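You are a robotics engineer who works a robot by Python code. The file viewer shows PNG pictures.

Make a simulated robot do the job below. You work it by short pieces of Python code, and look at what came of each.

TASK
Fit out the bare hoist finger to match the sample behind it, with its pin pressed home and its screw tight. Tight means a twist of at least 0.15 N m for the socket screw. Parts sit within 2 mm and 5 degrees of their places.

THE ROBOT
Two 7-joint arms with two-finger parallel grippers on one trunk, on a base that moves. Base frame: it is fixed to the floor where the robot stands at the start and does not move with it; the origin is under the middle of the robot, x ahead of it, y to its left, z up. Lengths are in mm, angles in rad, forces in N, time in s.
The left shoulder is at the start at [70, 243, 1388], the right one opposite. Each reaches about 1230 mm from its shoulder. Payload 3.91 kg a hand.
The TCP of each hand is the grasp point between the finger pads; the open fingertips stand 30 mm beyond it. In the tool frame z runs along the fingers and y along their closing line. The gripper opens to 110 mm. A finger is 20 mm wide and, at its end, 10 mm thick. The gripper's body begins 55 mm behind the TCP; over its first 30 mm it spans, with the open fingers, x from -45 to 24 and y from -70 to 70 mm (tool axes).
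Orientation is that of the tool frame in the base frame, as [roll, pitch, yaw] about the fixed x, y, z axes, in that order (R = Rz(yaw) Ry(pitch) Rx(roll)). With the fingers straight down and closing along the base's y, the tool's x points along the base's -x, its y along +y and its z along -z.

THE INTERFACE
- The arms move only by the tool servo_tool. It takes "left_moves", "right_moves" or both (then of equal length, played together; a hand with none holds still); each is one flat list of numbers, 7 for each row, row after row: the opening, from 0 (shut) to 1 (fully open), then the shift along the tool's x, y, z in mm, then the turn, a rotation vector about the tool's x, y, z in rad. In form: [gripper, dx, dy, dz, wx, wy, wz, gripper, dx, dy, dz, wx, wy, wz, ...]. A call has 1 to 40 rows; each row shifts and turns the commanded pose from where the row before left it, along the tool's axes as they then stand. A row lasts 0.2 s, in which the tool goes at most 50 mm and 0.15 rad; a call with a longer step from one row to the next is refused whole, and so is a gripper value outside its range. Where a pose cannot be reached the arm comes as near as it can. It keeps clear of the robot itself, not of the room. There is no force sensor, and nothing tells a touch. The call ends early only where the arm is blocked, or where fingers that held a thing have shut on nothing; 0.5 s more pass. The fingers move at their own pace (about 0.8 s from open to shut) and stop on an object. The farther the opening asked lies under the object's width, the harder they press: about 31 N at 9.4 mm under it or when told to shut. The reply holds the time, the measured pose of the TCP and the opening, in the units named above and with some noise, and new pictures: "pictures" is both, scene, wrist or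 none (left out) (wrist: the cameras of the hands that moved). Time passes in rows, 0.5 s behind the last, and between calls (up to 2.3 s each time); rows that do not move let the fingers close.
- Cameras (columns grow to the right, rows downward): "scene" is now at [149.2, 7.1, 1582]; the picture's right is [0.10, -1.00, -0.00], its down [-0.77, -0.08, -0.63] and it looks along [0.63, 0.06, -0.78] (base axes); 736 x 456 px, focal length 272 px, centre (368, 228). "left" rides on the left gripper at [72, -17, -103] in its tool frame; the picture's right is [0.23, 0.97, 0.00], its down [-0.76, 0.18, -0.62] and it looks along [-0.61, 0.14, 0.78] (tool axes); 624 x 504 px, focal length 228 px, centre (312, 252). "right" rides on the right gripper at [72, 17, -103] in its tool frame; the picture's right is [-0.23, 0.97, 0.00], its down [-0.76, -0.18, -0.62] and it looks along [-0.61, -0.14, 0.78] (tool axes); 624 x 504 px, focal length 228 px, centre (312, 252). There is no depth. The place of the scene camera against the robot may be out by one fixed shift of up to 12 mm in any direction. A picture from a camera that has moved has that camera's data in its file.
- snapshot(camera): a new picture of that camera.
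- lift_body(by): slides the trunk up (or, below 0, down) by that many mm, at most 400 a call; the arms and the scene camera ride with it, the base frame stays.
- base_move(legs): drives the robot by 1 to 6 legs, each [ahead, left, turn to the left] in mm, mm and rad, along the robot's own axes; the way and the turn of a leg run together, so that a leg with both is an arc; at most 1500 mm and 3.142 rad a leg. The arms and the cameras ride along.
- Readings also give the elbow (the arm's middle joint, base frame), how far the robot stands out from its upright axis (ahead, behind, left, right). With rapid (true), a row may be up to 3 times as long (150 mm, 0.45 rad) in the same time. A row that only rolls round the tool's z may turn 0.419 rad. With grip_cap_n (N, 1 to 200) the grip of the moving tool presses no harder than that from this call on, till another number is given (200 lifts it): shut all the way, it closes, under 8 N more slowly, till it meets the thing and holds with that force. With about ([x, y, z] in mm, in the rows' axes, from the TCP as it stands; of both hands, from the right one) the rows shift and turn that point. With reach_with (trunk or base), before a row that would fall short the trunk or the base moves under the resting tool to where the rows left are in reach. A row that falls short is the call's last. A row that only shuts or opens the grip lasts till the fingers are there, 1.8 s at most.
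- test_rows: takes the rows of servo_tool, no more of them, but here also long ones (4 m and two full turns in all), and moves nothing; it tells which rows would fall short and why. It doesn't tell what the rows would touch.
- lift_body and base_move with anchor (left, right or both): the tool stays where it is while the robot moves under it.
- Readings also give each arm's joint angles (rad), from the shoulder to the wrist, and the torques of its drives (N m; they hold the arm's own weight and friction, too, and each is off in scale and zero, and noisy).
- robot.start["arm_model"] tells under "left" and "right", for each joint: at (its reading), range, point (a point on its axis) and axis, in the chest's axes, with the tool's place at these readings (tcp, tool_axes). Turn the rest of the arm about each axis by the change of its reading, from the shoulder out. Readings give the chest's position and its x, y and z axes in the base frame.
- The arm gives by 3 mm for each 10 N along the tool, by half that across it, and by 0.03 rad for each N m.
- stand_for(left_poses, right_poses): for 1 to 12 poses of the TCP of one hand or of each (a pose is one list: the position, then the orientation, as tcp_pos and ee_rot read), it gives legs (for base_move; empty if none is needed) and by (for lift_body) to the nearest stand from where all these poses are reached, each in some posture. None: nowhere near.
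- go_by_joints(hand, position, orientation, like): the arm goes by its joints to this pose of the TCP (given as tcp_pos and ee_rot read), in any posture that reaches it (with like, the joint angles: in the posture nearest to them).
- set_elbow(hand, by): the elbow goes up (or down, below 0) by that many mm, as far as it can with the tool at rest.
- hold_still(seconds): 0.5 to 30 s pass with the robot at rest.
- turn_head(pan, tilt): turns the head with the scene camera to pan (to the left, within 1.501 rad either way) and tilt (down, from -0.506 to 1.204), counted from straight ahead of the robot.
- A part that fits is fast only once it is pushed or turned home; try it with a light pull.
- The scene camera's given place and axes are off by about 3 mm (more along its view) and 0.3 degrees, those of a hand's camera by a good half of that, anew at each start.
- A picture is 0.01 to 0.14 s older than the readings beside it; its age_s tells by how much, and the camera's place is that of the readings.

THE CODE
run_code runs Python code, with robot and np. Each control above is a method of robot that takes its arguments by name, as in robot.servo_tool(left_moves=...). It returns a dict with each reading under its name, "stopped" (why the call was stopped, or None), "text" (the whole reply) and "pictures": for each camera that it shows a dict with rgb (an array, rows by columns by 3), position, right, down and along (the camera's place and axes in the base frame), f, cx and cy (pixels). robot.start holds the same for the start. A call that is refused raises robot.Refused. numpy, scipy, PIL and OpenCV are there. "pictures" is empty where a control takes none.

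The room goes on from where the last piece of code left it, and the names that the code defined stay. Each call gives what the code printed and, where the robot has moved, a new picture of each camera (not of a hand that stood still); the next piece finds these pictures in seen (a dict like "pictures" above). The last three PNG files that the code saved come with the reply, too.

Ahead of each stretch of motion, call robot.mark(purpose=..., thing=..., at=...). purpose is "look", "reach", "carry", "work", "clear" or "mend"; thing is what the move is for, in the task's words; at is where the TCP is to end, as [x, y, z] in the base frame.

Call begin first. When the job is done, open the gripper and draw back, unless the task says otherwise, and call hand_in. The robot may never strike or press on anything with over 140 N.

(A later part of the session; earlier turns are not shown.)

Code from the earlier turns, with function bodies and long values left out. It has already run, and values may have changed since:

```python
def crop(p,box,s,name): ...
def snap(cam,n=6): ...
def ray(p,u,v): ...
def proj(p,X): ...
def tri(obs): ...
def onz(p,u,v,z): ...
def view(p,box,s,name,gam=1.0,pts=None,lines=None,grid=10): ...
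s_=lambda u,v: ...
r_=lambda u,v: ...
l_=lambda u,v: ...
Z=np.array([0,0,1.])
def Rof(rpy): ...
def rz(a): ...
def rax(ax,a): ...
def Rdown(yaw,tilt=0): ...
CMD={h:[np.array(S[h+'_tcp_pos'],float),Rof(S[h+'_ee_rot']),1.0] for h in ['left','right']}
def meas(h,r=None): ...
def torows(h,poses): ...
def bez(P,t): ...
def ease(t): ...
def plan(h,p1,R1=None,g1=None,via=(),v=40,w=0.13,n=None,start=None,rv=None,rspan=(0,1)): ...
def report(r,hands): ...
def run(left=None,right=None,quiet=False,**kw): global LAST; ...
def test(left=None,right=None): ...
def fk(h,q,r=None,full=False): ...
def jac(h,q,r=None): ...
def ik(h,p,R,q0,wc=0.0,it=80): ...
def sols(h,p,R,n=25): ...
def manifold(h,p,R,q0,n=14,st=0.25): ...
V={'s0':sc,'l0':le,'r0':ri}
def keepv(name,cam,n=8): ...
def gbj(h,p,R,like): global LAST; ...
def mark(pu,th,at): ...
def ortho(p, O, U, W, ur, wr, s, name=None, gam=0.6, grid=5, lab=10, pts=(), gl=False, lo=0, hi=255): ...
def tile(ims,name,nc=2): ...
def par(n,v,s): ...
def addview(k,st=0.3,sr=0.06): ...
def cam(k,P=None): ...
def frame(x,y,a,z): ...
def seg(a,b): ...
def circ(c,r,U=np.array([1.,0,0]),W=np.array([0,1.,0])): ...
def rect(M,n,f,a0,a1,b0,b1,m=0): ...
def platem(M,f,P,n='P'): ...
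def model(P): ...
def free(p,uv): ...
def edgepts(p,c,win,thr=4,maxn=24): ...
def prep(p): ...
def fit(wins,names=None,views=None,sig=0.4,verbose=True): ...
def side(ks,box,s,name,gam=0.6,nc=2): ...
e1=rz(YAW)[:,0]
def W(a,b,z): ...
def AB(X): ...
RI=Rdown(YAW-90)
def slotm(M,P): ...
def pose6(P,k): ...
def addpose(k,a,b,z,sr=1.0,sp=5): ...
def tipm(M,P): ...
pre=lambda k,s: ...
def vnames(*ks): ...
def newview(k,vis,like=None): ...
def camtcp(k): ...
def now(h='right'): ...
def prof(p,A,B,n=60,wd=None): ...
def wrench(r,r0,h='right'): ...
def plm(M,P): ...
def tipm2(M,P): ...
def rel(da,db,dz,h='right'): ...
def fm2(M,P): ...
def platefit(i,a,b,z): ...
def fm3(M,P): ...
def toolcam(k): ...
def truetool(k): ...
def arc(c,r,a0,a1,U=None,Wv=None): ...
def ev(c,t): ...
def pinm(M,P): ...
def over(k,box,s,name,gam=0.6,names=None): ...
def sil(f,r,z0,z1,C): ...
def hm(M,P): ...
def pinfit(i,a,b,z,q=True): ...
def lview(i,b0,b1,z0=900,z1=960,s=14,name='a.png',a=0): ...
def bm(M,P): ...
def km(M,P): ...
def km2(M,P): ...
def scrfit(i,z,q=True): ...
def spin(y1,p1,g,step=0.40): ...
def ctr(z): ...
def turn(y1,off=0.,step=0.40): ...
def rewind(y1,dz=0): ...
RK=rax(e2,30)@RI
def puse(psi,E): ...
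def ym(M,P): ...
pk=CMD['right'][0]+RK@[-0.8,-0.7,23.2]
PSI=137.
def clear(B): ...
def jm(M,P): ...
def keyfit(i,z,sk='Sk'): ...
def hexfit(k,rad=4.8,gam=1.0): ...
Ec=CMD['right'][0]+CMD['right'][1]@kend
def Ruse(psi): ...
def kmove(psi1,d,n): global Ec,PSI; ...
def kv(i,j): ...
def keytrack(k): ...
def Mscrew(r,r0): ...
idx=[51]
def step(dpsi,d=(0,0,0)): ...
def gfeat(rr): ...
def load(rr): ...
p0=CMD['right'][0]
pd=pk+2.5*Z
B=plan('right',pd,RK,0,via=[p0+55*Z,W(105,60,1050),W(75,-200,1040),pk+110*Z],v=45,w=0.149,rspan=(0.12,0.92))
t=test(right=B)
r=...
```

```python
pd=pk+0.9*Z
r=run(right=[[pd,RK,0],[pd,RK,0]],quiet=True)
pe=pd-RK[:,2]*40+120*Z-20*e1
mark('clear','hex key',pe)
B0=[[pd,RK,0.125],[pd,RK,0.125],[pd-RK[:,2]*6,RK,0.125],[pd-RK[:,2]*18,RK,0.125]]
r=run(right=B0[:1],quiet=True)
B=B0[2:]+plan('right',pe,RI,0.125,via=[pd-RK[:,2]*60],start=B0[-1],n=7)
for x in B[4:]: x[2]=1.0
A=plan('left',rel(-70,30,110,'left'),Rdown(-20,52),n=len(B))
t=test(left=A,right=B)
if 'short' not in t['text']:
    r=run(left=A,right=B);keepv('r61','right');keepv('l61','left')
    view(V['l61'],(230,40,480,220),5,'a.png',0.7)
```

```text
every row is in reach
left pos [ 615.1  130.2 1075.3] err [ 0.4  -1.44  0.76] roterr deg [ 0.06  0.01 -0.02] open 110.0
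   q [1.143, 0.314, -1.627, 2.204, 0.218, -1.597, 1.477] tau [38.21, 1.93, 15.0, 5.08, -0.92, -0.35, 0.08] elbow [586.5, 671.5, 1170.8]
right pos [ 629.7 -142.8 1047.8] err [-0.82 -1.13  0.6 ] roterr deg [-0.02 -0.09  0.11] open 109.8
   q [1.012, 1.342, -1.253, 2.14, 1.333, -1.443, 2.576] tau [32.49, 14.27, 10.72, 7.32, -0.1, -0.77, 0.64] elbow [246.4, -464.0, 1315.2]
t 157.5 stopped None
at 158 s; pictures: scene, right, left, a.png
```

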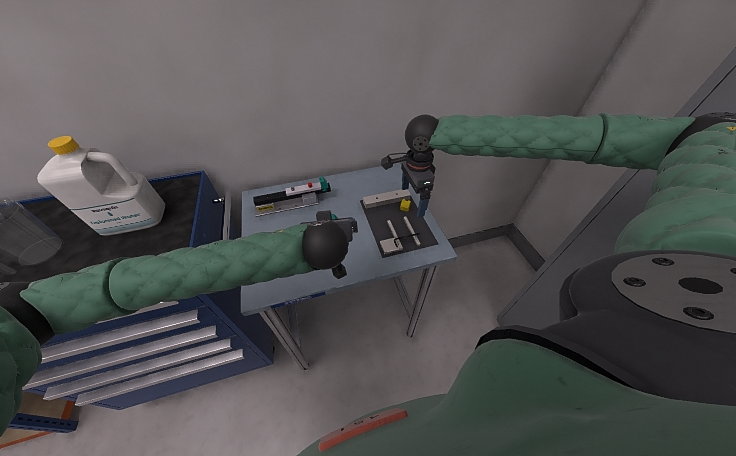

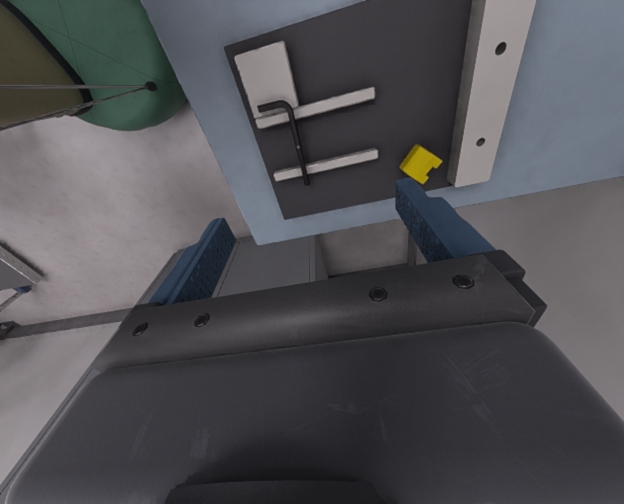

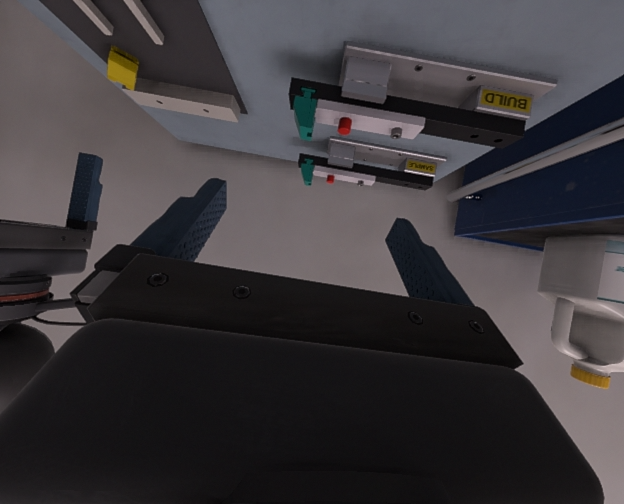

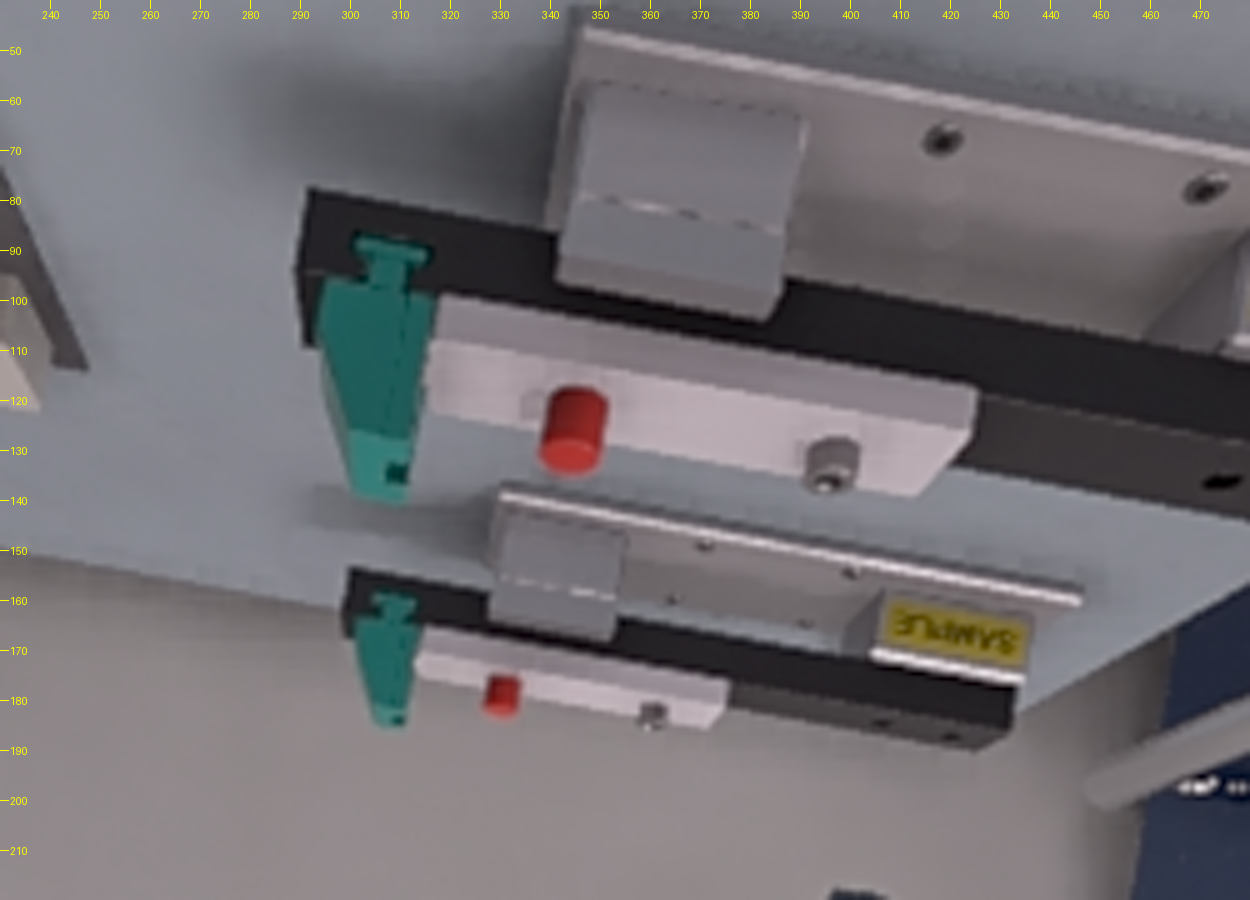

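Request:
hand_in()

```text
Handed in.
```

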